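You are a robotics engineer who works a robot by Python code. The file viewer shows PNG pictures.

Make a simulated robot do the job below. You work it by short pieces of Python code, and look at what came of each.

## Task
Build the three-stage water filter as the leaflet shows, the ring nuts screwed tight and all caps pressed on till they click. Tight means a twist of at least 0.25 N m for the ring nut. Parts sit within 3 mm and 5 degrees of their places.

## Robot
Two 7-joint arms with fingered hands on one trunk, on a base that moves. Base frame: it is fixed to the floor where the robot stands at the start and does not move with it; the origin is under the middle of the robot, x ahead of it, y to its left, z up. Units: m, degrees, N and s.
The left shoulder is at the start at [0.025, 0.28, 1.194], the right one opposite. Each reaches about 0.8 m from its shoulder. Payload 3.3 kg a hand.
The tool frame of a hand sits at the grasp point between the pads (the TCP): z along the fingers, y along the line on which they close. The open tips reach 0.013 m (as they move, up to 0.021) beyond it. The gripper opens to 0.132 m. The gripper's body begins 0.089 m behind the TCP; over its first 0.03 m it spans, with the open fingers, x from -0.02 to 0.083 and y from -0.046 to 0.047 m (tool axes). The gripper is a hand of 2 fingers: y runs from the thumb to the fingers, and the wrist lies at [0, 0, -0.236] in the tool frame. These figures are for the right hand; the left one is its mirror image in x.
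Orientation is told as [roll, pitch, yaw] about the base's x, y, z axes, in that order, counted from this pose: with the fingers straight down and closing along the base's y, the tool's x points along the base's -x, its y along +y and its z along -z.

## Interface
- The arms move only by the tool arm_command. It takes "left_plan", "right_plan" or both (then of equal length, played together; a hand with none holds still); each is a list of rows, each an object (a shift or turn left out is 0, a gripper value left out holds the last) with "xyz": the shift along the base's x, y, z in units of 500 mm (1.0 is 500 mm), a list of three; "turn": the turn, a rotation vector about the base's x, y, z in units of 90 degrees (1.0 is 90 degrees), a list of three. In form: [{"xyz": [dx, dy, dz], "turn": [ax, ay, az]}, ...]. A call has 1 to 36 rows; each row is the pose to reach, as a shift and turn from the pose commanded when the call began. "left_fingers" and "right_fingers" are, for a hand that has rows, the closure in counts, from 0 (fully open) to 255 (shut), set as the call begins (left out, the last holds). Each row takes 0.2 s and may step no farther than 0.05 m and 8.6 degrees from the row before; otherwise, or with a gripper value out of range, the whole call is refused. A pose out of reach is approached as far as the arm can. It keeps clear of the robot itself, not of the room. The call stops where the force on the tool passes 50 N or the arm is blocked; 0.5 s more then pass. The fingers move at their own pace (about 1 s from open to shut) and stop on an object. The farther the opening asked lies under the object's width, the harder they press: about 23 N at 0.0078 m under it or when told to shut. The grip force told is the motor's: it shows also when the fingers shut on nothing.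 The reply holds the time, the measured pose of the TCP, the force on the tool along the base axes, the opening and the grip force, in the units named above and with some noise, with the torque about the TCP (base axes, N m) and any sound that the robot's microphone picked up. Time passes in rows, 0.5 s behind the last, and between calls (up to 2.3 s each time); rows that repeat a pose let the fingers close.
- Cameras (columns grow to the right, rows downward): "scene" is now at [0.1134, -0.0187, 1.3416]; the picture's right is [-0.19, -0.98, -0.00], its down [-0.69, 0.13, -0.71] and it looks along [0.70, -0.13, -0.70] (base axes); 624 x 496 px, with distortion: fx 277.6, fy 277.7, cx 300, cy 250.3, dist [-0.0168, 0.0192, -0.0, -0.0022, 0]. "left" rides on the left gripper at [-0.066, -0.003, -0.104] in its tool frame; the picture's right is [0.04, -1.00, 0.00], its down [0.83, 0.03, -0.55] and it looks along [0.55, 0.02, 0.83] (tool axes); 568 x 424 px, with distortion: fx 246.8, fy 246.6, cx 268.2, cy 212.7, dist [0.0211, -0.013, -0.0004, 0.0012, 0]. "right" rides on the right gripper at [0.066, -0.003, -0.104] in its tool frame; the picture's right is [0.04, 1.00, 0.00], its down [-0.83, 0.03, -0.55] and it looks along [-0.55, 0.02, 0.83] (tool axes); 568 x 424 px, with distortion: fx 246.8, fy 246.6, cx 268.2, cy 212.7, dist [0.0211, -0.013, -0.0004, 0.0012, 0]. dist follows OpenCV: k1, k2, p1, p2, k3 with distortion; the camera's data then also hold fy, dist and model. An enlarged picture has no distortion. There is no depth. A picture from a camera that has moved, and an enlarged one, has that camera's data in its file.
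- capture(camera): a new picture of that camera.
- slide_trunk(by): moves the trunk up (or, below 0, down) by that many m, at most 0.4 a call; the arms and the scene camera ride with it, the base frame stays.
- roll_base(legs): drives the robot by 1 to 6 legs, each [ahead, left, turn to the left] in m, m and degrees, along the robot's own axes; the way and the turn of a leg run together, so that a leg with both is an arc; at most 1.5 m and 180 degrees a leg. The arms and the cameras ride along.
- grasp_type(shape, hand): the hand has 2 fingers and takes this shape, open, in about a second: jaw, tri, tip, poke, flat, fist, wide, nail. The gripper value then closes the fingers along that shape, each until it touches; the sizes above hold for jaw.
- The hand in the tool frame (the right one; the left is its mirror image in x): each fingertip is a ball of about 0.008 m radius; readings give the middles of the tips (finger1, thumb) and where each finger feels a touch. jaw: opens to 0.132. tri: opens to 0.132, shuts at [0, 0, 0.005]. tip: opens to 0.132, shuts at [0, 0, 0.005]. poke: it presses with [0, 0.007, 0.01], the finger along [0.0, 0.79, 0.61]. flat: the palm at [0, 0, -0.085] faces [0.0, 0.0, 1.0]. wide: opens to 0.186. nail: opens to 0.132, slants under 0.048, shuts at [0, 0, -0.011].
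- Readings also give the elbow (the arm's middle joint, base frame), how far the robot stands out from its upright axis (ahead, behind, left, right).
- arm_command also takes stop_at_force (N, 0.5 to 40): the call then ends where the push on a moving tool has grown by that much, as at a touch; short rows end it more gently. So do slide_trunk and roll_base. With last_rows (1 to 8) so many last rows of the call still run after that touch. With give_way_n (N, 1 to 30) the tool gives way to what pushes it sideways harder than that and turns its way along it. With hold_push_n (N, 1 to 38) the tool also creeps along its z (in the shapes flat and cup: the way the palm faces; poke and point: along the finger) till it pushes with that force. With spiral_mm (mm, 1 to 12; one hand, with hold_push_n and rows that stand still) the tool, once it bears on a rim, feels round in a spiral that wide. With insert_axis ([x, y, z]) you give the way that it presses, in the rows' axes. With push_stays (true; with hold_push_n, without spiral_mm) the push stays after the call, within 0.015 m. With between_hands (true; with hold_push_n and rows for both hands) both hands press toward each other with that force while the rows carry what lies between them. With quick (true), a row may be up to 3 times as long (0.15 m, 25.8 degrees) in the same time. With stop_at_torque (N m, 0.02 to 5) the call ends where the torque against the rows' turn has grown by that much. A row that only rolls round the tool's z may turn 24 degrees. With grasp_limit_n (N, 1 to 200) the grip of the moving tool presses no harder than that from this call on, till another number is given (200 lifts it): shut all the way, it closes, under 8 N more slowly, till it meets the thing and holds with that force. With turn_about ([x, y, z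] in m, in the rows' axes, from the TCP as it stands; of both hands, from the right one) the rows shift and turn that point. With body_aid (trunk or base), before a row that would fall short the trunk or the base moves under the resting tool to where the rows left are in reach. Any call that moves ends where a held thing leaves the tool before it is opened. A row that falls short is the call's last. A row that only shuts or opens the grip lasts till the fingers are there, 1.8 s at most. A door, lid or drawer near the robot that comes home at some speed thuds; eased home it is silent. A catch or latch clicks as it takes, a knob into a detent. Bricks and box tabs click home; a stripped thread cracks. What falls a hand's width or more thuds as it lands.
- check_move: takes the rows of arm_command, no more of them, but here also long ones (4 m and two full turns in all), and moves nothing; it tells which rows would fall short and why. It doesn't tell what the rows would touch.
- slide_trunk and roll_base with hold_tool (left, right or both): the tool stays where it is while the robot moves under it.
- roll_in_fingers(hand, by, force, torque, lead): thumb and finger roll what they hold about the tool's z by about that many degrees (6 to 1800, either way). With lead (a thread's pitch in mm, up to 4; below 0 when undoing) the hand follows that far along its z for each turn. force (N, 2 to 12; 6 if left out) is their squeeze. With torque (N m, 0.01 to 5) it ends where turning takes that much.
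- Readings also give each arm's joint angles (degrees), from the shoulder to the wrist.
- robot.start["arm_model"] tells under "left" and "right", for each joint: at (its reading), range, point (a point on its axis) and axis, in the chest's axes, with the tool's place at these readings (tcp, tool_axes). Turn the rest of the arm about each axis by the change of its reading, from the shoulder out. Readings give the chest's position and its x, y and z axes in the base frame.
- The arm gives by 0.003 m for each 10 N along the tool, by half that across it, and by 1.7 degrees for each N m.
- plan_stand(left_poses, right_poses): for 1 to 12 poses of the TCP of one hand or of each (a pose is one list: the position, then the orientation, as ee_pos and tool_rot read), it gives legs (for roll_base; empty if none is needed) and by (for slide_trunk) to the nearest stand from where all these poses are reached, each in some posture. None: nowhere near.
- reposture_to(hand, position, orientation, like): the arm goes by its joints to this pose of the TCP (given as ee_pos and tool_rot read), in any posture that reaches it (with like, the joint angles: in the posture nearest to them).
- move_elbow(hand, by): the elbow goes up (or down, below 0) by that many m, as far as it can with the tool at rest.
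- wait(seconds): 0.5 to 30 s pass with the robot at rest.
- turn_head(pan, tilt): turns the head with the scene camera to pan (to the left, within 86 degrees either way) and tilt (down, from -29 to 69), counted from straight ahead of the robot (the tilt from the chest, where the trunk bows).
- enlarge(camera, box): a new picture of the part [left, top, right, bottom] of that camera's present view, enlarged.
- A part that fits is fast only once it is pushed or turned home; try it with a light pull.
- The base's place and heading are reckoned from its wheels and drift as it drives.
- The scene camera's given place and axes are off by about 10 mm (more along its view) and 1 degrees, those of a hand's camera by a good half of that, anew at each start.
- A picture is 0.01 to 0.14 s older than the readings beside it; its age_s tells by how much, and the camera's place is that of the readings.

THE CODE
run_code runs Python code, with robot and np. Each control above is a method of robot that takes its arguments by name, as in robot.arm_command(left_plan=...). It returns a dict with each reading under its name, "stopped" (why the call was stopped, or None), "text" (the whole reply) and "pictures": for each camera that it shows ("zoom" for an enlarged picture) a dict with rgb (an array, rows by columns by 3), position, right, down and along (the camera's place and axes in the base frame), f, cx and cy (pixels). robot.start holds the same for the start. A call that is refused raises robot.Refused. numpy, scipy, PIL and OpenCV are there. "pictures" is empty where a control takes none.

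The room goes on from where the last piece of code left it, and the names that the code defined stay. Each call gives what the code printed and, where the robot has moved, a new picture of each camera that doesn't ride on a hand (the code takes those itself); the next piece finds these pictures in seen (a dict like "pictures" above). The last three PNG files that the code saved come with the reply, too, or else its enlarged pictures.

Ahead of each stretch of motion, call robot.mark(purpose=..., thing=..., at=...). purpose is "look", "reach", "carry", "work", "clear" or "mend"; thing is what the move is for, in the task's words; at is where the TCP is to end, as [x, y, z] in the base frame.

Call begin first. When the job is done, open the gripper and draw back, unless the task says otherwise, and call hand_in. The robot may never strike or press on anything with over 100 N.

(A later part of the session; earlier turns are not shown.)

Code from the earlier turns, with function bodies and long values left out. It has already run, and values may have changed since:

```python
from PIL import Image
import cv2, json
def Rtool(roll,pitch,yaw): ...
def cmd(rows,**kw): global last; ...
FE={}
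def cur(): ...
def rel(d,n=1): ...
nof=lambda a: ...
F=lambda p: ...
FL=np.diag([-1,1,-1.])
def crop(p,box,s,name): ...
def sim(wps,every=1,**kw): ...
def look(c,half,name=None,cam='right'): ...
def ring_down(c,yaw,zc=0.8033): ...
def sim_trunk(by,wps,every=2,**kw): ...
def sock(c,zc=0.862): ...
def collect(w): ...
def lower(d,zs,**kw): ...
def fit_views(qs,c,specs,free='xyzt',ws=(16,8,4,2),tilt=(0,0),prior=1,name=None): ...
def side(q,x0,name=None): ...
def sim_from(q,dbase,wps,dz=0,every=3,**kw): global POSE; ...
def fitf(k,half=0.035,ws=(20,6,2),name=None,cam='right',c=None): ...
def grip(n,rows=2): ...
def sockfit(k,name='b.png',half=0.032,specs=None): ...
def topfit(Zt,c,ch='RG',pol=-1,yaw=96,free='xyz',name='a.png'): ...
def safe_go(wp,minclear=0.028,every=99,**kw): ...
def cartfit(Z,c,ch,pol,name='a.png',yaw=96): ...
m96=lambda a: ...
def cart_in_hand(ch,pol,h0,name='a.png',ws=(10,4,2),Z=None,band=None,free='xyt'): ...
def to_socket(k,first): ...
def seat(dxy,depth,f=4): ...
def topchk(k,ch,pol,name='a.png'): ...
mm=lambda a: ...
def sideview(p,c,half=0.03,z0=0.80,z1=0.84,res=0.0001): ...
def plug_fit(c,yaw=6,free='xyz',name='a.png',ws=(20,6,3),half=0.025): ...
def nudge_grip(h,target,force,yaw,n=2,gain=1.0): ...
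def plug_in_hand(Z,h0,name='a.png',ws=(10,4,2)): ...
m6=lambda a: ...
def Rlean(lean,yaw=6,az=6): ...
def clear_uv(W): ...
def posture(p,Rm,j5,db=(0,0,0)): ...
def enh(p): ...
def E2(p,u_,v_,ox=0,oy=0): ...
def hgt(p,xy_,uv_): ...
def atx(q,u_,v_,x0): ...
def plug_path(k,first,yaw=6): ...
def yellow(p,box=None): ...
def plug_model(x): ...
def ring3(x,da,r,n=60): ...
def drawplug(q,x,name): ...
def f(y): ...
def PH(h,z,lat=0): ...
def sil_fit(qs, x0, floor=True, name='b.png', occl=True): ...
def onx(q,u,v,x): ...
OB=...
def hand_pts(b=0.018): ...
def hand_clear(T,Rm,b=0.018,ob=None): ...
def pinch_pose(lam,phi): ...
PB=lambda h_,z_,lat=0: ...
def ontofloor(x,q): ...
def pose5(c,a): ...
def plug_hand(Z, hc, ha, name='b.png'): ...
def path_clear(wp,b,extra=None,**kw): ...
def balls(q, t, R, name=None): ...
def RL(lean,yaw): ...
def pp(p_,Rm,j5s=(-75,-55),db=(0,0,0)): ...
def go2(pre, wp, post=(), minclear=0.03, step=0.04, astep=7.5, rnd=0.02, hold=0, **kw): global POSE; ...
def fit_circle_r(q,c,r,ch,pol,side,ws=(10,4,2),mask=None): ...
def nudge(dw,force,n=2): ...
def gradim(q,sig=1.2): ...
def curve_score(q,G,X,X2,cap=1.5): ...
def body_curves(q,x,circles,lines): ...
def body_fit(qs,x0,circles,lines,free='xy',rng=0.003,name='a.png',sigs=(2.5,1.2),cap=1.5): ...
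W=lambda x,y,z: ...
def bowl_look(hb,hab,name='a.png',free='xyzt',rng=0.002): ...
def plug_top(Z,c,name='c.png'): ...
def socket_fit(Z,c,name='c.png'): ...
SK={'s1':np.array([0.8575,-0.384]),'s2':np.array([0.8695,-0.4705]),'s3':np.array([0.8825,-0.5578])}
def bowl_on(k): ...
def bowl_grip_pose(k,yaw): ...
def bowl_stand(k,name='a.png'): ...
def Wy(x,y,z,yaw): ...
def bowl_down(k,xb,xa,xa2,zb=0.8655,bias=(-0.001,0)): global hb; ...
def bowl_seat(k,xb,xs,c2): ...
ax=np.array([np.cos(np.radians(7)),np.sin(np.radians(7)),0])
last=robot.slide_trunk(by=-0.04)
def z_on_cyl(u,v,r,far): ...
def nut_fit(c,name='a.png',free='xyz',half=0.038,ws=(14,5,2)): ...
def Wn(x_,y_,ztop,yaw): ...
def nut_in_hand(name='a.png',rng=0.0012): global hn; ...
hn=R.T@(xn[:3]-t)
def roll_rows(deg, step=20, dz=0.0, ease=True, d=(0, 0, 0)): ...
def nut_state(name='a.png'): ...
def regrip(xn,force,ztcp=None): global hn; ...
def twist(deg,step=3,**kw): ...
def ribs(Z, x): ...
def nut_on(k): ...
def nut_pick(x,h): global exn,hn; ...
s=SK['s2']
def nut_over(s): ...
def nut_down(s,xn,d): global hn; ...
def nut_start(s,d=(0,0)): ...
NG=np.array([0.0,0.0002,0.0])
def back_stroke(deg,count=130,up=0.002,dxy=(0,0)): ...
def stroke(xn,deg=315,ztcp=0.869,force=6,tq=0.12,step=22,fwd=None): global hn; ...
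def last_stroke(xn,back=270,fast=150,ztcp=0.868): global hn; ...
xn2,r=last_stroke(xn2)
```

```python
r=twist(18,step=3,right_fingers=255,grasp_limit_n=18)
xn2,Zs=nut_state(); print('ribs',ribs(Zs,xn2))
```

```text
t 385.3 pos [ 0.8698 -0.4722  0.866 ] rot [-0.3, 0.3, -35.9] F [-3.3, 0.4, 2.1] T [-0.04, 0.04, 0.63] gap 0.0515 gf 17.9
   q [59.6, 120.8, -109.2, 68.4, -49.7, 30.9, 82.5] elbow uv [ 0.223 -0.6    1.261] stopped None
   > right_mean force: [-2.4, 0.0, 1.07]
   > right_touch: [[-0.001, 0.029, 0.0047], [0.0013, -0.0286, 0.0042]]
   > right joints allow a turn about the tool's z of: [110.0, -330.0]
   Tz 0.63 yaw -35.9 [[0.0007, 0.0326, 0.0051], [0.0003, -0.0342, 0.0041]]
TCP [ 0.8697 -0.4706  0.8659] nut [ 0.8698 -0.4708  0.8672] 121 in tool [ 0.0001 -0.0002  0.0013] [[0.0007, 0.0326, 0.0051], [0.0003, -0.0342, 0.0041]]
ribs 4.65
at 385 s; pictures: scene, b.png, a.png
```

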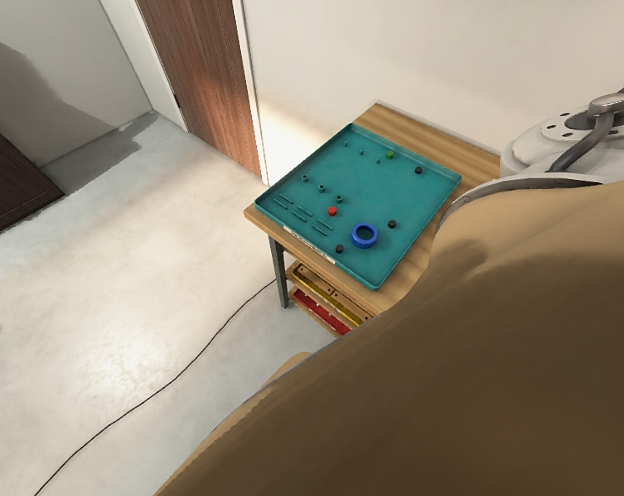

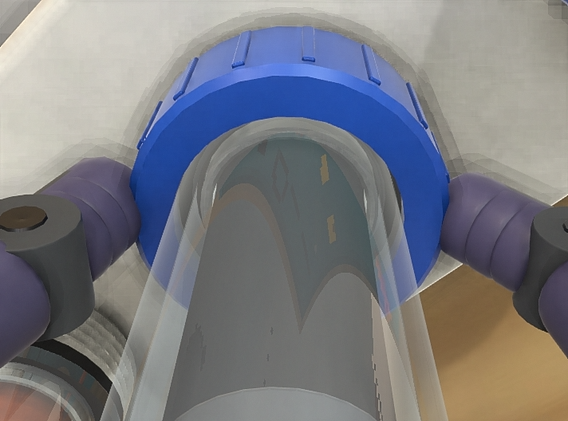

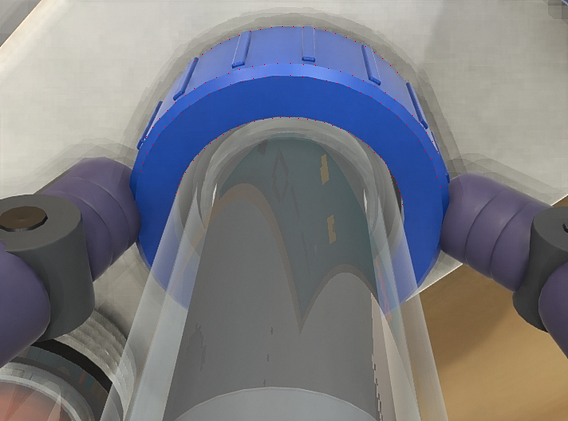

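```python
print([l for l in last['text'].split('\n') if 'sound' in l or 'heard' in l])
nut_on('s2'); t,R=cur(); n_=FE['nutC']['c']; print(n_)
robot.mark(purpose="clear",thing="second ring nut",at=(t-ax*0.06+[0,0,0.012]).tolist())
back_stroke(7-last['right_tool_rot'][2],count=135,up=0.004)
t,R=cur()
wp=[(t-ax*0.03+[0,0,0.010],7),(t-ax*0.065+[0,0.003,0.010],8),([0.775,-0.38,0.875],22),([0.71,-0.26,0.858],60),([0.63,-0.19,0.853],95),([n_[0],n_[1],0.853],130)]
pc=path_clear(wp,0.039,rnd=0.015,astep=8.3); print(pc); o=sim(wp,every=2,rnd=0.015,astep=8.3)
```

```text
[]
[ 0.5388 -0.1855  0.8279]
t 386.6 pos [ 0.8702 -0.4716  0.8702] rot [0.0, 0.3, 6.2] F [1.0, 0.2, -1.2] T [0.03, -0.01, 0.0] gap 0.061 gf 0.0
   q [49.3, 120.6, -110.4, 71.9, -37.2, 35.1, 49.2] elbow uv [ 0.23  -0.585  1.282] stopped None
   > right joints allow a turn about the tool's z of: [150.0, -290.0]
{'s1': (0.0042, 0), 's1b': (0.0078, 0), 's2': (0.004, 0), 's2b': (0.0004, 0), 's3': (0.0005, 0), 's2k': (0.0029, 0), 'nutC': (0.01, 15)}
0 [  49.  126. -108.   81.  -38.   31.   50.] 0.0 [0.083 0.203 0.118] [ 0.214 -0.605  1.296]
2 [  47.  132. -103.  100.  -39.   20.   52.] 0.0 [0.077 0.178 0.098] [ 0.196 -0.617  1.318]
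4 [ 43. 127. -91. 107. -42.  14.  52.] 0.0 [0.068 0.197 0.1  ] [ 0.213 -0.591  1.315]
6 [ 40. 122. -82. 112. -46.   9.  47.] 0.0 [0.066 0.22  0.115] [ 0.227 -0.568  1.306]
8 [ 37. 115. -72. 115. -52.   5.  40.] 0.0 [0.076 0.252 0.122] [ 0.243 -0.541  1.287]
10 [ 35. 108. -62. 118. -59.   1.  33.] 0.0 [0.093 0.283 0.111] [ 0.254 -0.519  1.266]
12 [ 35. 100. -53. 121. -69.  -3.  26.] 0.0 [0.122 0.324 0.096] [ 0.263 -0.494  1.234]
14 [ 36.  91. -48. 125. -79.  -6.  20.] 0.0 [0.153 0.357 0.087] [ 0.266 -0.47   1.202]
16 [ 77.  85. -88. 132. -82.  -8.  17.] 0.0 [0.164 0.365 0.094] [ 0.265 -0.444  1.191]
18 [ 86.  80. -97. 136. -82.  -9.  15.] 0.0 [0.164 0.365 0.108] [ 0.262 -0.417  1.192]
19 min clear [0.066 0.177 0.086] every row is in reach
at 387 s; pictures: scene
```

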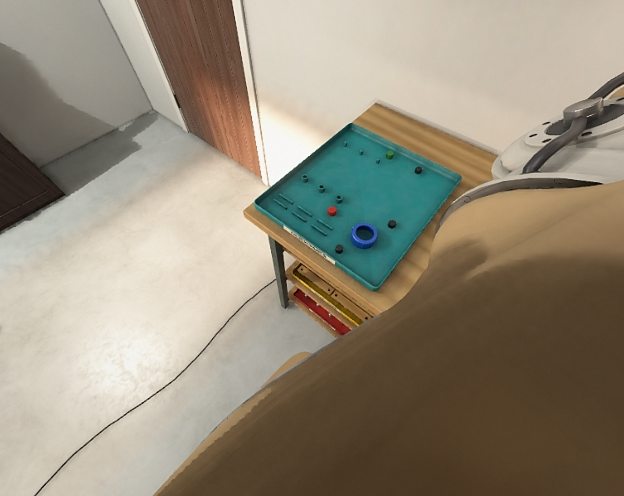

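```python
robot.mark(purpose="reach",thing="third blue ring nut",at=[n_[0],n_[1],0.826])
wp[0]=(t-ax*0.03+[0,0.001,0.010],7)
go2([(-0.002,0.0007,0.004),tuple(-ax*0.012+[0,0.001,0.008])],wp,rnd=0.015,astep=8.3)
x,h,Zn=nut_fit(n_)
```

```text
rows 20 min clear [0.066 0.175 0.085] err 0.0 end q [ 86.  80. -97. 136. -82.  -9.  15.] every row is in reach
t 391.0 pos [ 0.5379 -0.185   0.853 ] rot [-0.2, -0.4, 129.7] F [0.3, -0.2, 0.1] T [-0.01, 0.01, -0.03] gap 0.0609 gf 0.0
   q [77.0, 81.0, -86.7, 136.8, -83.9, -9.9, 15.9] elbow uv [ 0.263 -0.417  1.186] stopped None
   > right joints allow a turn about the tool's z of: [150.0, -180.0]
nut top [ 0.5403 -0.1846  0.8272] [0. 0.] 0.16 72 in tool [-0.0003 -0.0009 -0.0249]
at 391 s; pictures: scene, a.png
```

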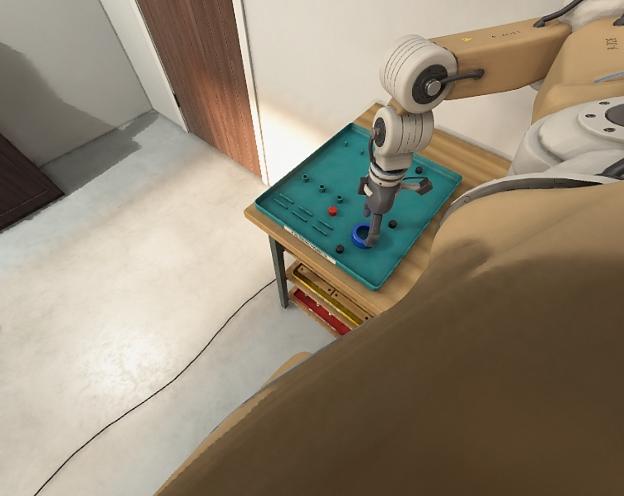

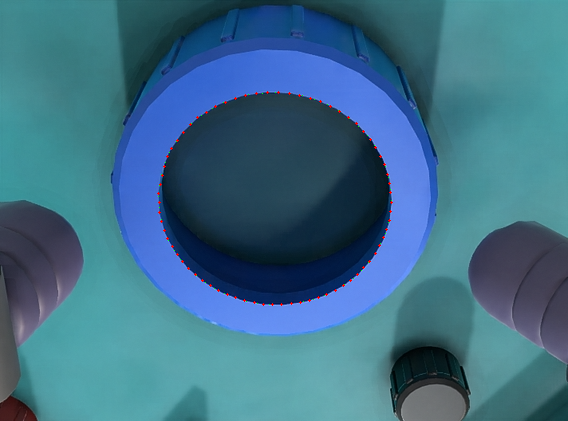

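```python
NG=np.array([0.0002,0.0003,0.0025])
t,R=cur(); d=R@FL@(h-NG); print(d)
lower(d[:2],[0.005,0.015,-d[2]-0.003,-d[2]],right_fingers=120)
x,h,Zn=nut_fit(x); t,R=cur(); d=R@FL@(h-NG); d[2]=0
nudge(d,10,3); print(last['right_fingertips'],last.get('right_touch'))
x,h,Zn=nut_fit(x,free='xyzt'); hn=FL@h; exn=[np.r_[hn+[0,0,0.0236],0.030]]
OB.pop('nutC',None); s=SK['s3']
wp=[Wn(x[0]+0.004,x[1]-0.002,0.852,133),Wn(0.64,-0.205,0.854,155),Wn(0.73,-0.29,0.872,168),Wn(0.785,-0.40,0.905,170),Wn(0.803,-0.49,0.94,170),Wn(0.818,-0.535,0.975,170),Wn(0.835,-0.55,0.9895,170),Wn(s[0],s[1],0.9865,170)]
print(path_clear(wp,0.037,exn,rnd=0.015,astep=8.3,step=0.036)); o=sim(wp,rnd=0.015,astep=8.3,step=0.036,every=2)
```

```text
[ 0.0012  0.0006 -0.0274]
t 392.1 pos [ 0.539  -0.1844  0.8255] rot [0.0, -0.1, 129.6] F [-0.2, 0.3, -0.6] T [0.02, 0.0, -0.03] gap 0.0695 gf 0.1
   q [72.1, 79.8, -89.1, 132.7, -78.7, -14.9, 12.2] elbow uv [ 0.26  -0.415  1.178] stopped None
   > right joints allow a turn about the tool's z of: [160.0, -180.0]
nut top [ 0.5394 -0.1848  0.8289] [0. 0.] 0.13 72 in tool [-0.0005 -0.0002  0.0025]
t 393.7 pos [ 0.5409 -0.1834  0.8263] rot [0.0, -0.2, 129.6] F [-0.5, 1.8, 0.1] T [-0.02, -0.02, 0.03] gap 0.0523 gf 9.9
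   q [71.9, 80.1, -89.1, 132.4, -78.4, -14.9, 11.6] elbow uv [ 0.258 -0.418  1.18 ] stopped None
   > right_mean force: [0.21, -0.08, -0.02]
   > right_touch: [[-0.0004, 0.0285, 0.0044], [0.001, -0.0279, 0.005]]
   > right joints allow a turn about the tool's z of: [160.0, -180.0]
[[-0.0012, 0.0343, 0.005], [0.0005, -0.0345, 0.0053]] [[-0.0004, 0.0285, 0.0044], [0.001, -0.0279, 0.005]]
nut top [ 0.5401 -0.1844  0.8294] [-0.1 -0.2] 0.12 71 in tool [0.0005 0.0005 0.0035]
{'floor': (0.0095, 0), 'part-cap2': (0.0111, 1), 'part-s3': (0.0115, 15), 'part-s3k': (0.0059, 17)}
0 [ 75.  82. -87. 134. -82. -11.   9.] 0.0 [0.17  0.367 0.101] [ 0.261 -0.426  1.185]
2 [ 75.  94. -87. 126. -78.  -7. -28.] 0.0 [0.153 0.353 0.081] [ 0.263 -0.484  1.202]
4 [ 74. 105. -88. 119. -75.  -3. -55.] 0.0 [0.139 0.306 0.072] [ 0.254 -0.537  1.218]
6 [ 73. 115. -89. 113. -73.   1. -79.] 0.0 [0.128 0.267 0.078] [ 0.238 -0.581  1.234]
8 [ 72. 125. -89. 108. -72.   6. -94.] 0.0 [0.122 0.231 0.092] [ 0.213 -0.621  1.25 ]
10 [  70.  132.  -90.  101.  -71.   11. -109.] 0.0 [0.115 0.204 0.098] [ 0.19  -0.647  1.267]
12 [  67.  139.  -91.   94.  -72.   17. -122.] 0.0 [0.1   0.178 0.1  ] [ 0.165 -0.666  1.285]
14 [  61.  142.  -91.   82.  -72.   26. -136.] 0.0 [0.073 0.158 0.119] [ 0.154 -0.666  1.308]
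16 [  52.  129.  -99.   53.  -70.   43. -150.] 0.0 [0.064 0.191 0.134] [ 0.201 -0.615  1.302]
17 [  50.  124. -104.   45.  -68.   51. -152.] 0.0 [0.071 0.21  0.124] [ 0.216 -0.598  1.291]
18 min clear [0.058 0.158 0.072] every row is in reach
at 394 s; pictures: scene, a.png
```

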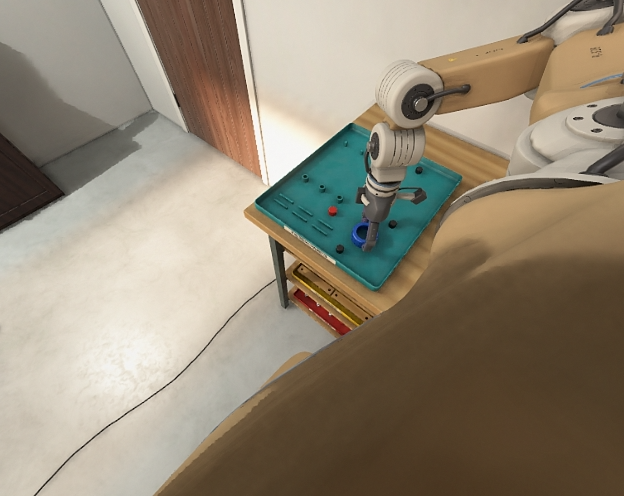

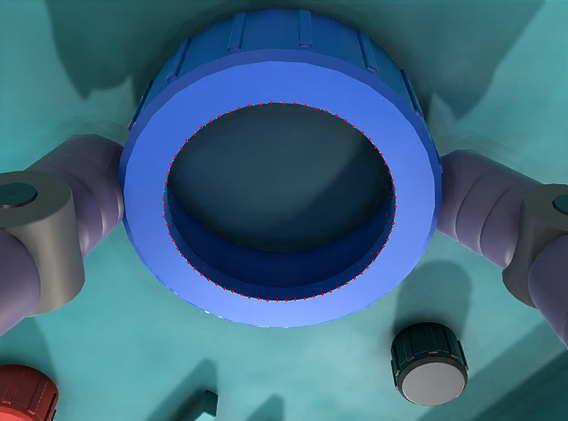

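```python
robot.mark(purpose="carry",thing="third ring nut over the third bowl",at=[s[0],s[1],0.873])
go2([(0,0,0.005)],wp,rnd=0.015,astep=8.3,step=0.036,minclear=0.04)
print(last['right_fingertips'],last.get('right_touch'))
xn,xt=nut_over(s)
pH=robot.capture(camera='right')['pictures']['right']; Image.fromarray(cv2.resize(pH['rgb'],None,fx=2,fy=2,interpolation=cv2.INTER_CUBIC)).save('d.png')
```

```text
rows 19 min clear [0.06  0.164 0.068] err 0.0 end q [  51.  123. -104.   41.  -71.   50. -155.] every row is in reach
t 398.6 pos [ 0.8834 -0.5578  0.9808] rot [0.1, 0.1, 169.7] F [0.2, 0.3, 0.3] T [-0.01, 0.0, -0.02] gap 0.0521 gf 10.1
   q [47.2, 126.8, -105.4, 51.6, -59.9, 51.1, -143.7] elbow uv [ 0.207 -0.6    1.304] stopped None
   > right_touch: [[-0.0011, 0.0286, 0.0043], [0.0012, -0.0279, 0.0057]]
   > right joints allow a turn about the tool's z of: [340.0, -100.0]
[[-0.0012, 0.0343, 0.005], [0.0005, -0.0345, 0.0053]] [[-0.0011, 0.0286, 0.0043], [0.0012, -0.0279, 0.0057]]
nut top [ 0.8825 -0.558   0.9844] tilt [ 0.08 -0.48] in tool [0.0008 0.0006 0.003 ] 213
bowl [ 0.8809 -0.5593] 95 d [-0.0016 -0.0013]
at 399 s; pictures: scene, a.png, c.png, d.png
```

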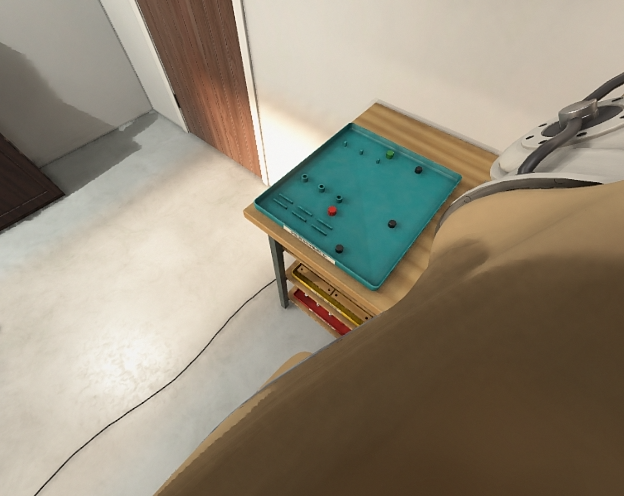

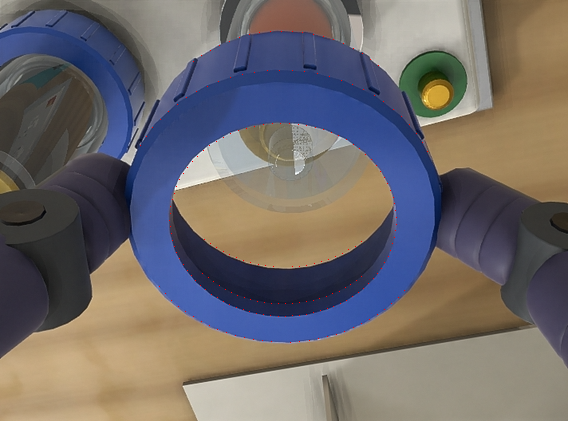

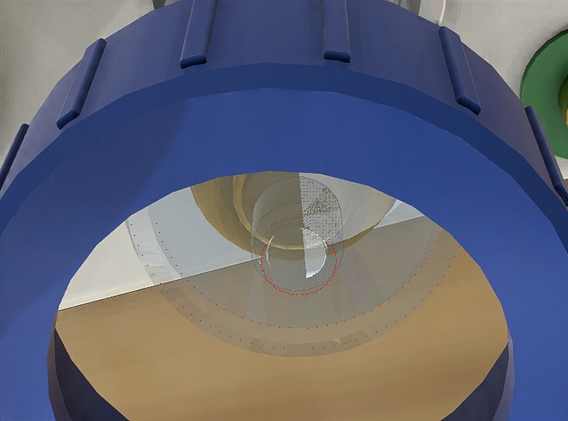

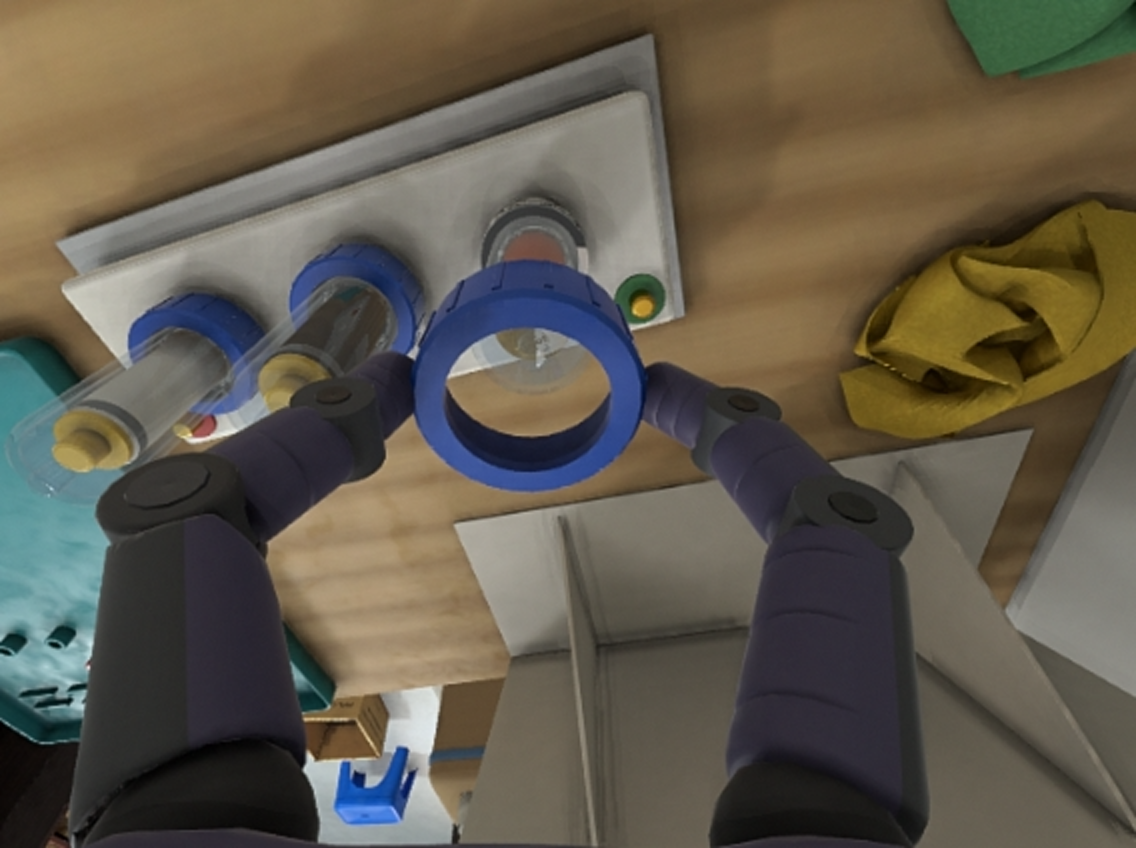

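```python
xn2,xb_,xa=nut_down(s,xn,[-0.0013,-0.0011])
```

```text
t 401.1 pos [ 0.8819 -0.5586  0.8845] rot [0.0, 0.1, 170.2] F [-0.1, 0.0, -0.4] T [0.05, -0.01, 0.03] gap 0.0521 gf 9.7
   q [65.2, 122.4, -120.1, 51.9, -51.9, 41.4, -139.5] elbow uv [ 0.217 -0.615  1.252] stopped None
   > right_touch: [[-0.001, 0.029, 0.0044], [0.0004, -0.0276, 0.0052]]
   > right joints allow a turn about the tool's z of: [340.0, -80.0]
nut [ 0.8813 -0.5591  0.8886] boss [ 0.8811 -0.558 ] 0.24 13 plug [ 0.8818 -0.558   0.9326] 0.15 41
at 401 s; pictures: scene, b.png, a.png, c.png
```

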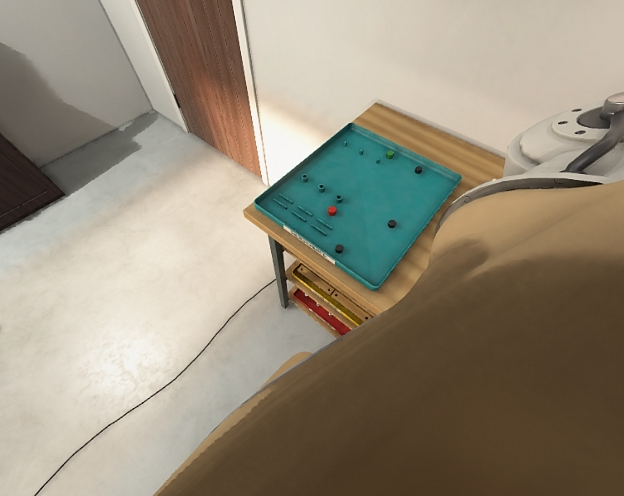

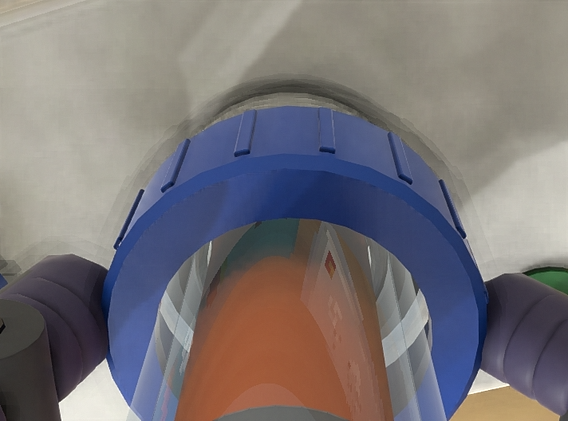

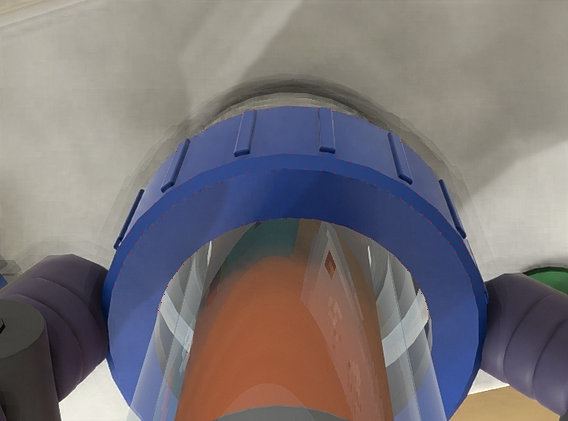

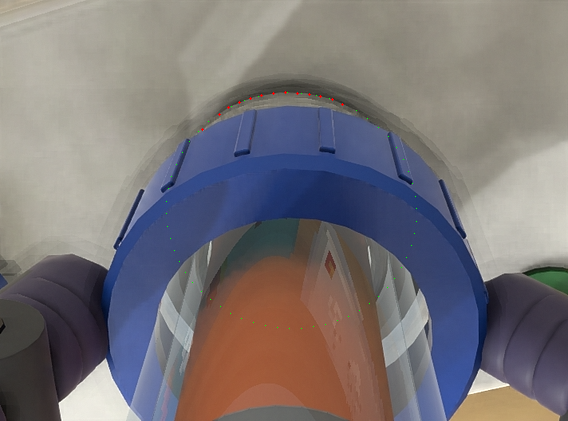

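```python
for j5 in (-75,-80,-85): print(posture([s[0],s[1],0.867],Rtool(0,0,-100),j5))
o=[posture([s[0],s[1],0.867],Rtool(0,0,-100),j5) for j5 in (-80,-85)]
assert all((not a[1]) or a[2][2]>0.025 for a in o)
def nut_start(s,d=(0,0),deg=315):
    r=lower(d,[0.002,0.004,0.006,0.008,0.010,0.012,0.014,0.016,0.018],stop_at_force=4)
    x,Zs=nut_state()
    assert 0.8735<x[2]<0.8785,x
    robot.mark(purpose="work",thing="ring nut: screw on clockwise",at=[s[0],s[1],0.867])
    r=cmd(roll_rows(deg,18),hold_push_n=5,stop_at_torque=0.15)
    x,Zs=nut_state(); return x
xn2=nut_start(s,(0.0002,0.001),300)
```

```text
(array([  87.,  117., -118.,   29.,  -75.,   29.,  106.]), True, array([0.163, 0.287, 0.05 ]), array([ 0.233, -0.6  ,  1.197]))
(array([  94.,  110., -124.,   13.,  -80.,   30.,   96.]), False, array([0.173, 0.303, 0.039]), array([ 0.246, -0.571,  1.183]))
(array([ 94., 122., -94.,  28., -85.,  -0.,  97.]), False, array([0.161, 0.273, 0.045]), array([ 0.223, -0.619,  1.194]))
t 403.3 pos [ 0.8824 -0.5583  0.8737] rot [0.1, 0.1, 170.2] F [0.6, -0.1, -0.1] T [-0.03, 0.02, 0.04] gap 0.0514 gf 10.7
   q [67.5, 121.7, -122.6, 51.5, -50.6, 40.6, -138.7] elbow uv [ 0.218 -0.615  1.243] stopped stopped in row 9 (right hand): the force on the tool changed by as much as was asked; the commanded pose now lies on the row's line, as far along as the tool got
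   > right_touch: [[-0.001, 0.0291, 0.005], [0.0015, -0.028, 0.0046]]
   > right joints allow a turn about the tool's z of: [340.0, -80.0]
   > stopped in row 9 (right hand): the force on the tool changed by as much as was asked; the commanded pose now lies on the row's line, as far along as the tool got
TCP [ 0.8831 -0.5588  0.8726] nut [ 0.883  -0.5588  0.8765] 116 in tool [0.0001 0.0001 0.0039] [[-0.0012, 0.0343, 0.005], [0.0005, -0.0345, 0.0053]]
t 407.3 pos [ 0.8801 -0.5595  0.8703] rot [-0.2, -0.5, -130.1] F [1.2, 0.4, 3.4] T [0.02, -0.05, 0.04] gap 0.0516 gf 10.2
   q [93.5, 110.5, -129.9, 14.2, -78.6, 36.1, 128.0] elbow uv [ 0.242 -0.572  1.184] stopped None
   > right_touch: [[-0.0012, 0.0281, 0.0042], [0.0008, -0.0287, 0.0044]]
   > right joints allow a turn about the tool's z of: [40.0, -360.0]
TCP [ 0.8835 -0.5572  0.8706] nut [ 0.8835 -0.5574  0.8752] 117 in tool [0.0002 0.0001 0.0046] [[-0.0012, 0.0343, 0.005], [0.0005, -0.0345, 0.0053]]
at 407 s; pictures: scene, b.png, a.png
```

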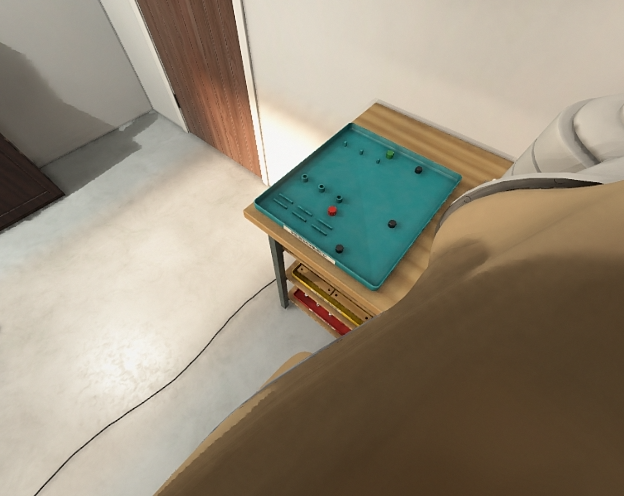

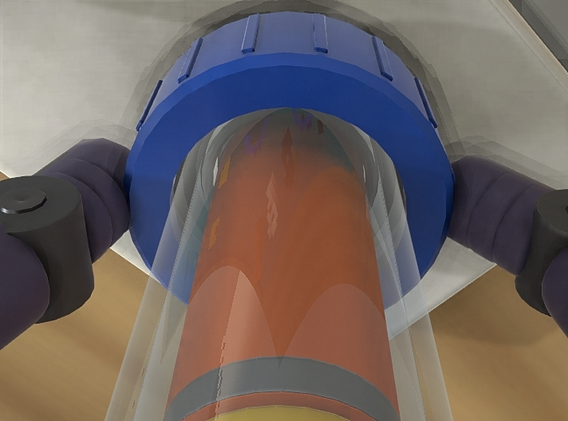

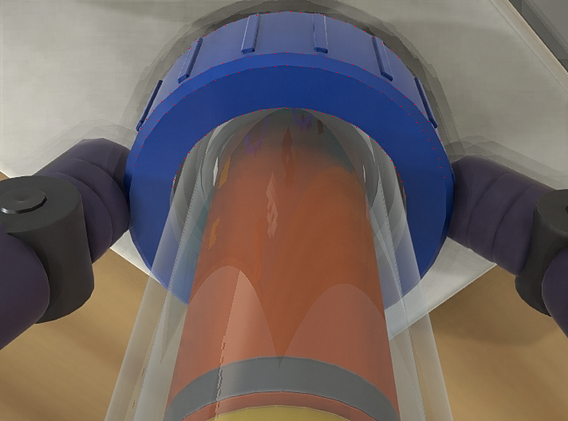

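```python
NG=np.array([0.0,0.0002,0.0])
back_stroke.__defaults__=(134,0.002,(0,0))
xn2=np.r_[(xn2[:2]+cur()[0][:2])/2,xn2[2:]]
xn2,r=stroke(xn2,deg=300,ztcp=0.870)
if not r['stopped']: xn2,r=stroke(xn2,deg=300,ztcp=0.869)
```

```text
t 411.4 pos [ 0.8796 -0.5597  0.87  ] rot [0.5, -0.3, 170.0] F [-1.2, -0.3, -0.3] T [-0.08, -0.04, 0.02] gap 0.0622 gf 0.1
   q [46.1, 117.1, -140.3, 61.7, 2.4, 47.1, -98.5] elbow uv [ 0.227 -0.587  1.27 ] stopped None
   > right joints allow a turn about the tool's z of: [340.0, -80.0]
TCP [ 0.8812 -0.5591  0.87  ] nut [ 0.8816 -0.5591  0.8748] 114 in tool [-0.0003 -0.      0.0049] [[-0.0003, 0.0394, 0.0053], [0.0004, -0.0402, 0.0053]]
t 416.3 pos [ 0.8829 -0.5592  0.8673] rot [-0.1, -0.7, -130.2] F [-1.4, -1.8, 1.0] T [0.02, -0.01, 0.0] gap 0.0526 gf 6.6
   q [93.3, 110.9, -131.1, 16.3, -76.8, 36.7, 130.6] elbow uv [ 0.241 -0.572  1.184] stopped None
   > right_touch: [[-0.001, 0.0279, 0.005], [0.0014, -0.0287, 0.0053]]
   > right joints allow a turn about the tool's z of: [40.0, -360.0]
TCP [ 0.8824 -0.5577  0.8658] nut [ 0.882  -0.5574  0.8711] 117 in tool [ 0.0001 -0.0005  0.0053] [[0.0007, 0.0338, 0.005], [-0.0003, -0.0349, 0.0045]]
t 419.9 pos [ 0.8809 -0.5595  0.869 ] rot [0.8, -0.2, 169.9] F [-0.3, -0.5, 0.8] T [0.0, 0.01, -0.01] gap 0.0624 gf 0.2
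   q [45.3, 116.3, -141.4, 61.5, 4.9, 47.0, -96.3] elbow uv [ 0.229 -0.584  1.273] stopped None
   > right joints allow a turn about the tool's z of: [340.0, -80.0]
TCP [ 0.8811 -0.558   0.8678] nut [ 0.8815 -0.5584  0.8703] 115 in tool [-0.0004  0.0003  0.0025] [[0.0008, 0.039, 0.0044], [0.0002, -0.0404, 0.0054]]
t 425.1 pos [ 0.8825 -0.5584  0.8669] rot [0.1, -1.1, -130.0] F [-0.3, 0.2, 1.4] T [-0.01, 0.05, 0.05] gap 0.052 gf 5.6
   q [93.5, 111.1, -129.4, 16.5, -77.5, 34.4, 129.9] elbow uv [ 0.241 -0.575  1.183] stopped None
   > right_touch: [[-0.0007, 0.0279, 0.0057], [0.001, -0.0295, 0.0043]]
   > right joints allow a turn about the tool's z of: [40.0, -360.0]
TCP [ 0.881  -0.5589  0.866 ] nut [ 0.8808 -0.5587  0.869 ] 117 in tool [ 0.0001 -0.0002  0.003 ] [[0.0001, 0.0338, 0.0051], [-0.0001, -0.0351, 0.0057]]
at 425 s; pictures: scene, b.png, a.png
```

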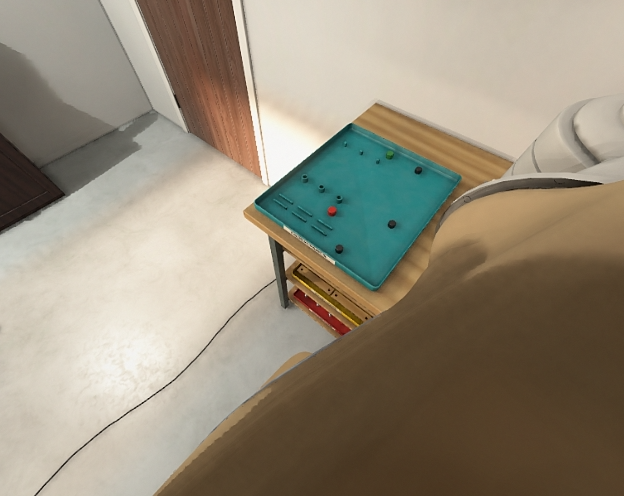

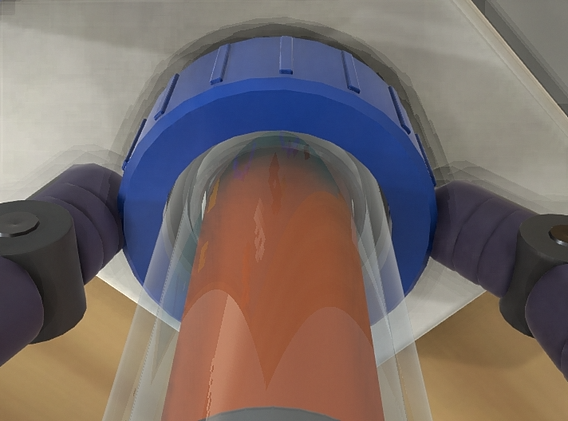

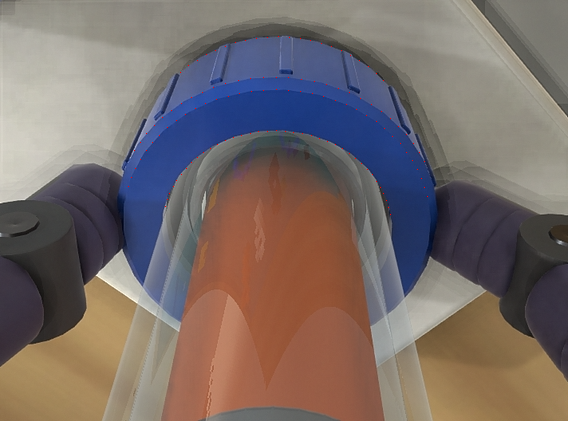

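```python
xn2,r=last_stroke(xn2,back=300,fast=168)
```

```text
t 428.6 pos [ 0.8813 -0.5586  0.8676] rot [1.1, -0.1, 170.3] F [-0.4, -0.3, -0.5] T [-0.02, -0.05, 0.01] gap 0.0621 gf 0.0
   q [44.2, 115.6, -142.5, 61.4, 7.7, 46.7, -94.4] elbow uv [ 0.231 -0.578  1.269] stopped None
   > right joints allow a turn about the tool's z of: [340.0, -80.0]
TCP [ 0.8816 -0.5586  0.8676] nut [ 0.8817 -0.5585  0.8685] 115 in tool [-0.0001 -0.0001  0.0009] [[-0.0008, 0.0399, 0.005], [0.0001, -0.0402, 0.0055]]
t 433.0 pos [ 0.8824 -0.5569  0.866 ] rot [-0.9, 0.1, -23.4] F [1.6, -0.7, 0.9] T [0.06, 0.01, -0.12] gap 0.0518 gf 8.9
   q [77.1, 119.6, -120.9, 42.4, -63.5, 35.2, 43.2] elbow uv [ 0.221 -0.609  1.22 ] stopped stopped in row 14 (right hand): the torque grew by the amount asked; the commanded pose is now the measured one
   > right_touch: [[-0.0002, 0.027, 0.0047], [-0.0003, -0.029, 0.004]]
   > right joints allow a turn about the tool's z of: [150.0, -270.0]
   > stopped in row 14 (right hand): the torque grew by the amount asked; the commanded pose is now the measured one
TCP [ 0.8815 -0.5577  0.866 ] nut [ 0.8818 -0.5582  0.8679] 116 in tool [ 0.0005 -0.0003  0.0018] [[-0.0003, 0.0338, 0.0052], [0.0003, -0.0342, 0.0046]]
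ribs 10.19
at 433 s; pictures: scene, b.png, a.png
```

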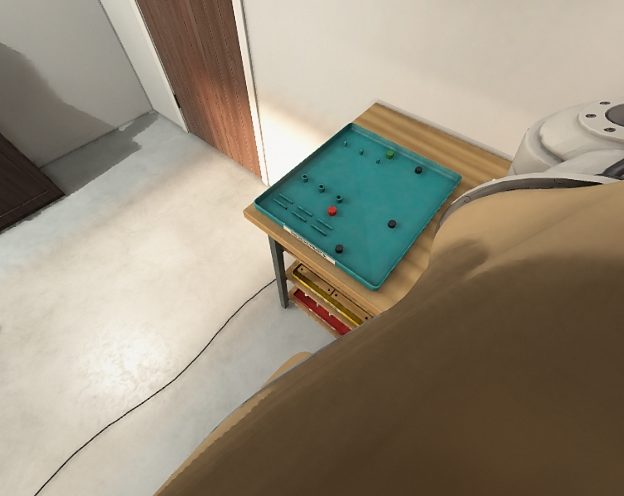

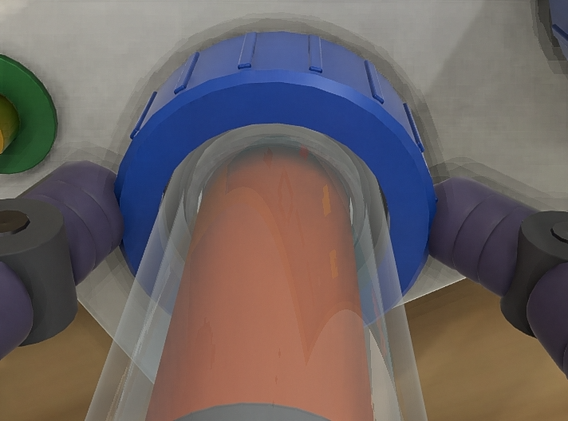

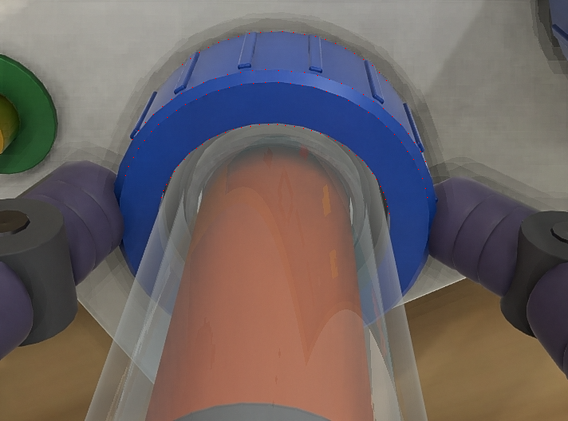

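```python
r=twist(14,step=2.8,right_fingers=255,grasp_limit_n=18)
xn2,Zs=nut_state(); print('ribs',ribs(Zs,xn2))
```

```text
t 434.5 pos [ 0.8824 -0.5569  0.8659] rot [-1.1, -0.2, -35.9] F [-3.3, 1.9, 1.5] T [0.0, -0.04, 0.66] gap 0.0515 gf 18.2
   q [79.8, 118.3, -121.3, 38.3, -66.7, 34.4, 52.0] elbow uv [ 0.229 -0.607  1.212] stopped None
   > right_mean force: [-3.43, 1.24, 2.24]
   > right_touch: [[-0.0015, 0.0286, 0.0049], [0.0007, -0.0292, 0.0041]]
   > right joints allow a turn about the tool's z of: [140.0, -290.0]
   Tz 0.66 yaw -35.9 [[-0.0006, 0.0325, 0.0041], [-0.0008, -0.0336, 0.0049]]
TCP [ 0.8805 -0.5575  0.8669] nut [ 0.8808 -0.558   0.8686] 120 in tool [ 0.0006 -0.0003  0.0017] [[-0.0006, 0.0325, 0.0041], [-0.0008, -0.0336, 0.0049]]
ribs 4.03
at 435 s; pictures: scene, b.png, a.png
```

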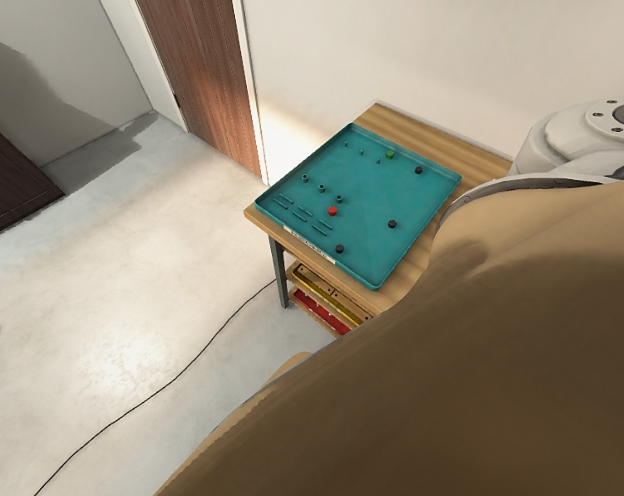

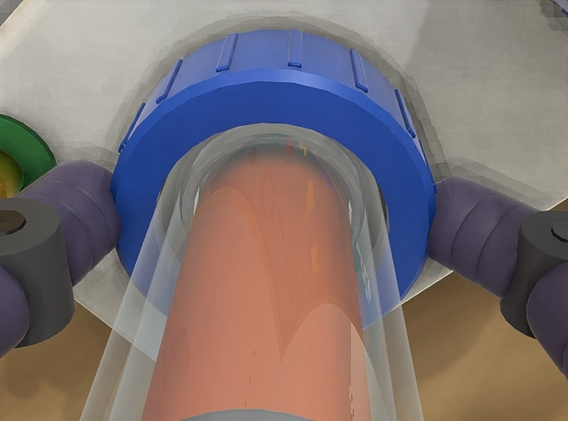

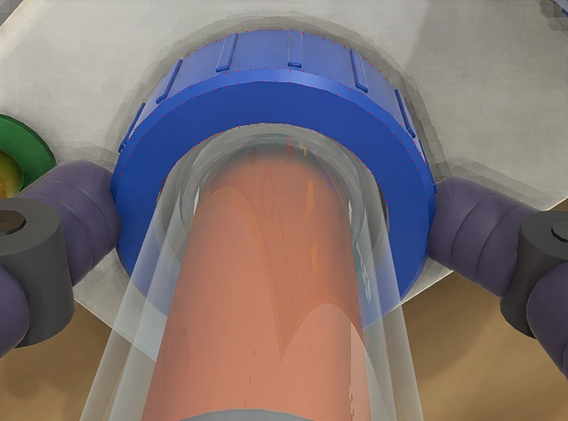

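```python
nut_on('s3'); t,R=cur()
robot.mark(purpose="clear",thing="third ring nut",at=(t-ax*0.06+[0,0,0.012]).tolist())
back_stroke(5-last['right_tool_rot'][2],count=133,up=0.004)
t,R=cur(); cA=np.array([0.815,-0.152,0.8176])
wp=[(t-ax*0.03+[0,-0.001,0.012],7),(t-ax*0.06+[0,0.0,0.014],7),([0.797,-0.47,0.885],7),([0.785,-0.36,0.878],7),([0.795,-0.25,0.855],7),([cA[0],cA[1],0.843],7)]
pc=path_clear(wp,0.0395,rnd=0.015); print(pc); o=sim(wp,every=2,rnd=0.015)
for c in ([0.474,-0.167],[0.614,-0.211],[0.543,-0.0845],[0.803,-0.063],[0.815,-0.152]):
    print(c,pp([c[0],c[1],0.819],RL(0,7),j5s=(-78,-65)))
for c in ([0.8135,-0.343],[0.853,-0.608]):
    print(c,pp([c[0],c[1],0.856],RL(0,7),j5s=(-75,-55)))
```

```text
t 435.6 pos [ 0.8816 -0.559   0.8698] rot [-1.0, 0.5, 3.8] F [0.1, -0.3, -0.2] T [-0.03, 0.03, -0.03] gap 0.0635 gf 0.0
   q [70.8, 120.4, -122.5, 48.3, -55.4, 39.0, 23.9] elbow uv [ 0.22  -0.612  1.234] stopped None
   > right joints allow a turn about the tool's z of: [180.0, -250.0]
{'s2': (0.0043, 0), 's2b': (0.0077, 0), 's3': (0.0047, 0), 's3b': (0.0007, 0), 's3k': (0.0028, 0), 'gd': (0.0097, 0), 'rd': (0.0031, 9), 'capA': (0.0139, 12)}
0 [  69.  128. -116.   60.  -57.   33.   23.] 0.0 [0.125 0.221 0.093] [ 0.203 -0.64   1.251]
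2 [  69.  139. -106.   84.  -60.   20.   32.] 0.0 [0.123 0.188 0.094] [ 0.167 -0.673  1.271]
4 [ 69. 136. -99.  96. -63.  13.  46.] 0.0 [0.121 0.195 0.095] [ 0.179 -0.662  1.269]
6 [ 69. 127. -93. 100. -67.  10.  58.] 0.0 [0.118 0.219 0.095] [ 0.207 -0.631  1.258]
8 [ 69. 115. -89.  95. -69.   8.  65.] 0.0 [0.122 0.261 0.084] [ 0.239 -0.582  1.24 ]
10 [ 68. 101. -85.  83. -72.   7.  67.] 0.0 [0.14  0.319 0.076] [ 0.26  -0.519  1.216]
12 [ 70.  84. -80.  59. -79.   4.  58.] 0.0 [0.169 0.366 0.094] [ 0.264 -0.439  1.186]
13 [ 72.  80. -80.  52. -80.   3.  55.] 0.0 [0.174 0.366 0.102] [ 0.261 -0.419  1.181]
14 min clear [0.118 0.188 0.076] every row is in reach
[0.474, -0.167] [82, 63, -102, 133, -78, -17, 152] ok shelf 0.190 leaf 0.146 | [-80, 121, 53, 133, -65, -16, 152] ok shelf 0.153 leaf 0.165
[0.614, -0.211] [134, 97, -149, 123, -78, -13, 111] ok shelf 0.184 leaf 0.057 | [18, 95, -43, 124, -65, -11, 112] ok shelf 0.143 leaf 0.091
[0.543, -0.0845] [80, 65, -93, 106, -78, -9, 124] ok shelf 0.190 leaf 0.142 | [-80, 118, 57, 107, -65, -3, 127] ok shelf 0.151 leaf 0.159
[0.803, -0.063] [82, 53, -90, 9, -78, 6, 40] NO shelf 0.193 leaf 0.165 | [-97, 130, 50, 16, -65, 41, 61] NO shelf 0.214 leaf 0.170
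[0.815, -0.152] [63, 77, -73, 47, -78, 3, 53] ok shelf 0.190 leaf 0.103 | [97, 78, -126, 56, -65, 17, 65] ok shelf 0.162 leaf 0.116
[0.8135, -0.343] [84, 116, -98, 85, -75, 4, 53] ok shelf 0.150 leaf 0.061 | [54, 116, -91, 90, -55, 15, 62] ok shelf 0.100 leaf 0.102
[0.853, -0.608] [89, 127, -115, 35, -75, 22, -6] ok shelf 0.171 leaf 0.046 | [77, 128, -126, 51, -55, 35, 15] ok shelf 0.149 leaf 0.070
at 436 s; pictures: scene
```

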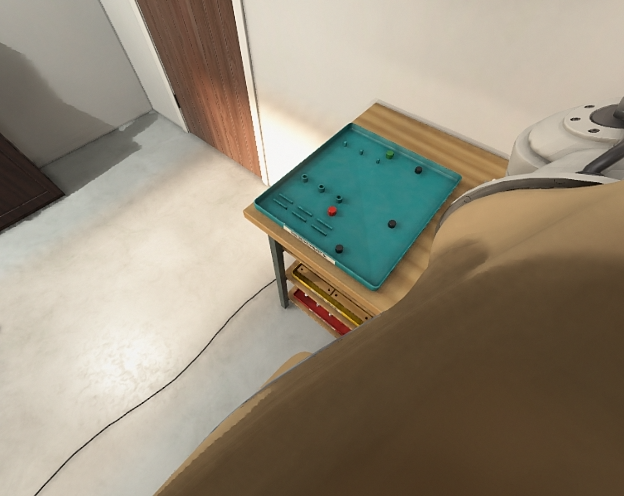

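```python
wp=[(t-ax*0.03+[0,-0.001,0.012],7),(t-ax*0.06+[0,0.0,0.014],7),([0.795,-0.47,0.885],7),([0.775,-0.36,0.882],7),([0.782,-0.25,0.86],7),([cA[0],cA[1],0.845],7)]
pc=path_clear(wp,0.0395,rnd=0.015); print(pc); assert pc.get('rd',(1,))[0]>0.008
robot.mark(purpose="reach",thing="first black cap",at=[cA[0],cA[1],0.82])
go2([(-0.002,-0.0005,0.004),tuple(-ax*0.012+[0,-0.001,0.009])],wp,rnd=0.015)
Zc=look(cA-[0,0,0.004],0.02,'a.png'); print(cur()[0])
```

```text
{'s2': (0.0043, 0), 's2b': (0.0077, 0), 's3': (0.0047, 0), 's3b': (0.0007, 0), 's3k': (0.0028, 0), 'gd': (0.0097, 0), 'rd': (0.0141, 9)}
rows 15 min clear [0.117 0.188 0.077] err 0.0 end q [ 71.  80. -79.  52. -81.   3.  55.] every row is in reach
t 439.4 pos [ 0.8149 -0.1493  0.8453] rot [0.3, -0.1, 6.8] F [-0.3, -0.7, -0.3] T [0.02, 0.03, -0.05] gap 0.0637 gf 0.1
   q [68.3, 81.0, -74.6, 52.9, -81.5, 1.7, 55.2] elbow uv [ 0.259 -0.42   1.181] stopped None
   > right joints allow a turn about the tool's z of: [110.0, -230.0]
[ 0.8155 -0.15    0.8441]
at 439 s; pictures: scene, a.png
```

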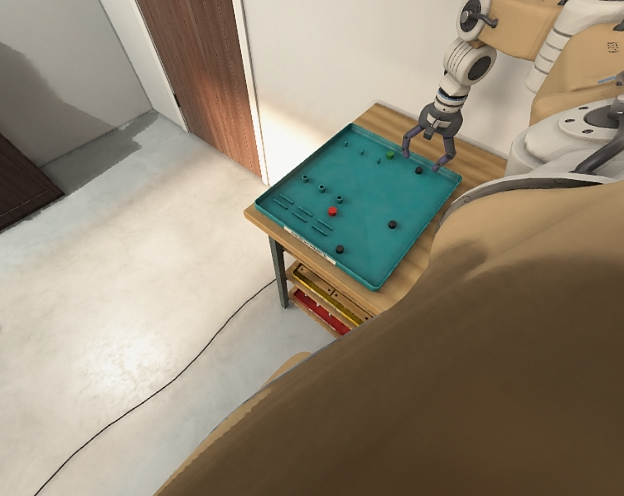

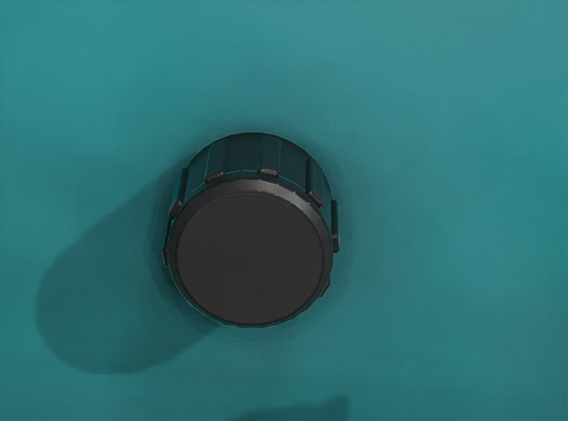

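```python
q=F(Zc)
best=[]
for r_ in (0.0095,0.01,0.0105):
    for H_ in (0.012,0.0127,0.0133,0.014):
        CC=[(-H_,r_,2,60),(-0.0012,r_,70,130),(0,r_-0.0012,2,178),(-0.0012,r_,2,60)]
        x,sc=body_fit([q],np.array([0.8155,-0.1535,0.8043+H_,0,0]),CC,[],'xy',rng=0.002,name=None,cap=4); best.append((sc,r_,H_,x))
best.sort(key=lambda a:-a[0]); [print(round(b_[0],1),b_[1],b_[2],b_[3][:3]) for b_ in best[:4]]
sc,CR,CHt,x=best[0]; CC=[(-CHt,CR,2,60),(-0.0012,CR,70,130),(0,CR-0.0012,2,178),(-0.0012,CR,2,60)]
x,sc=body_fit([q],x,CC,[],'xyz',rng=0,name='b.png',cap=4); t,R=cur(); print(x,sc,FL@R.T@(x[:3]-t))
```

```text
119.9 0.0095 0.0127 [ 0.8195 -0.1558  0.817 ]
110.1 0.0095 0.014 [ 0.819  -0.1558  0.8183]
109.5 0.0095 0.0133 [ 0.8203 -0.1549  0.8176]
103.3 0.01 0.012 [ 0.8186 -0.155   0.8163]
[ 0.8206 -0.1557  0.8145  0.      0.    ] 126.71796158810889 [ 0.0044 -0.0064 -0.0295]
at 439 s; pictures: b.png
```

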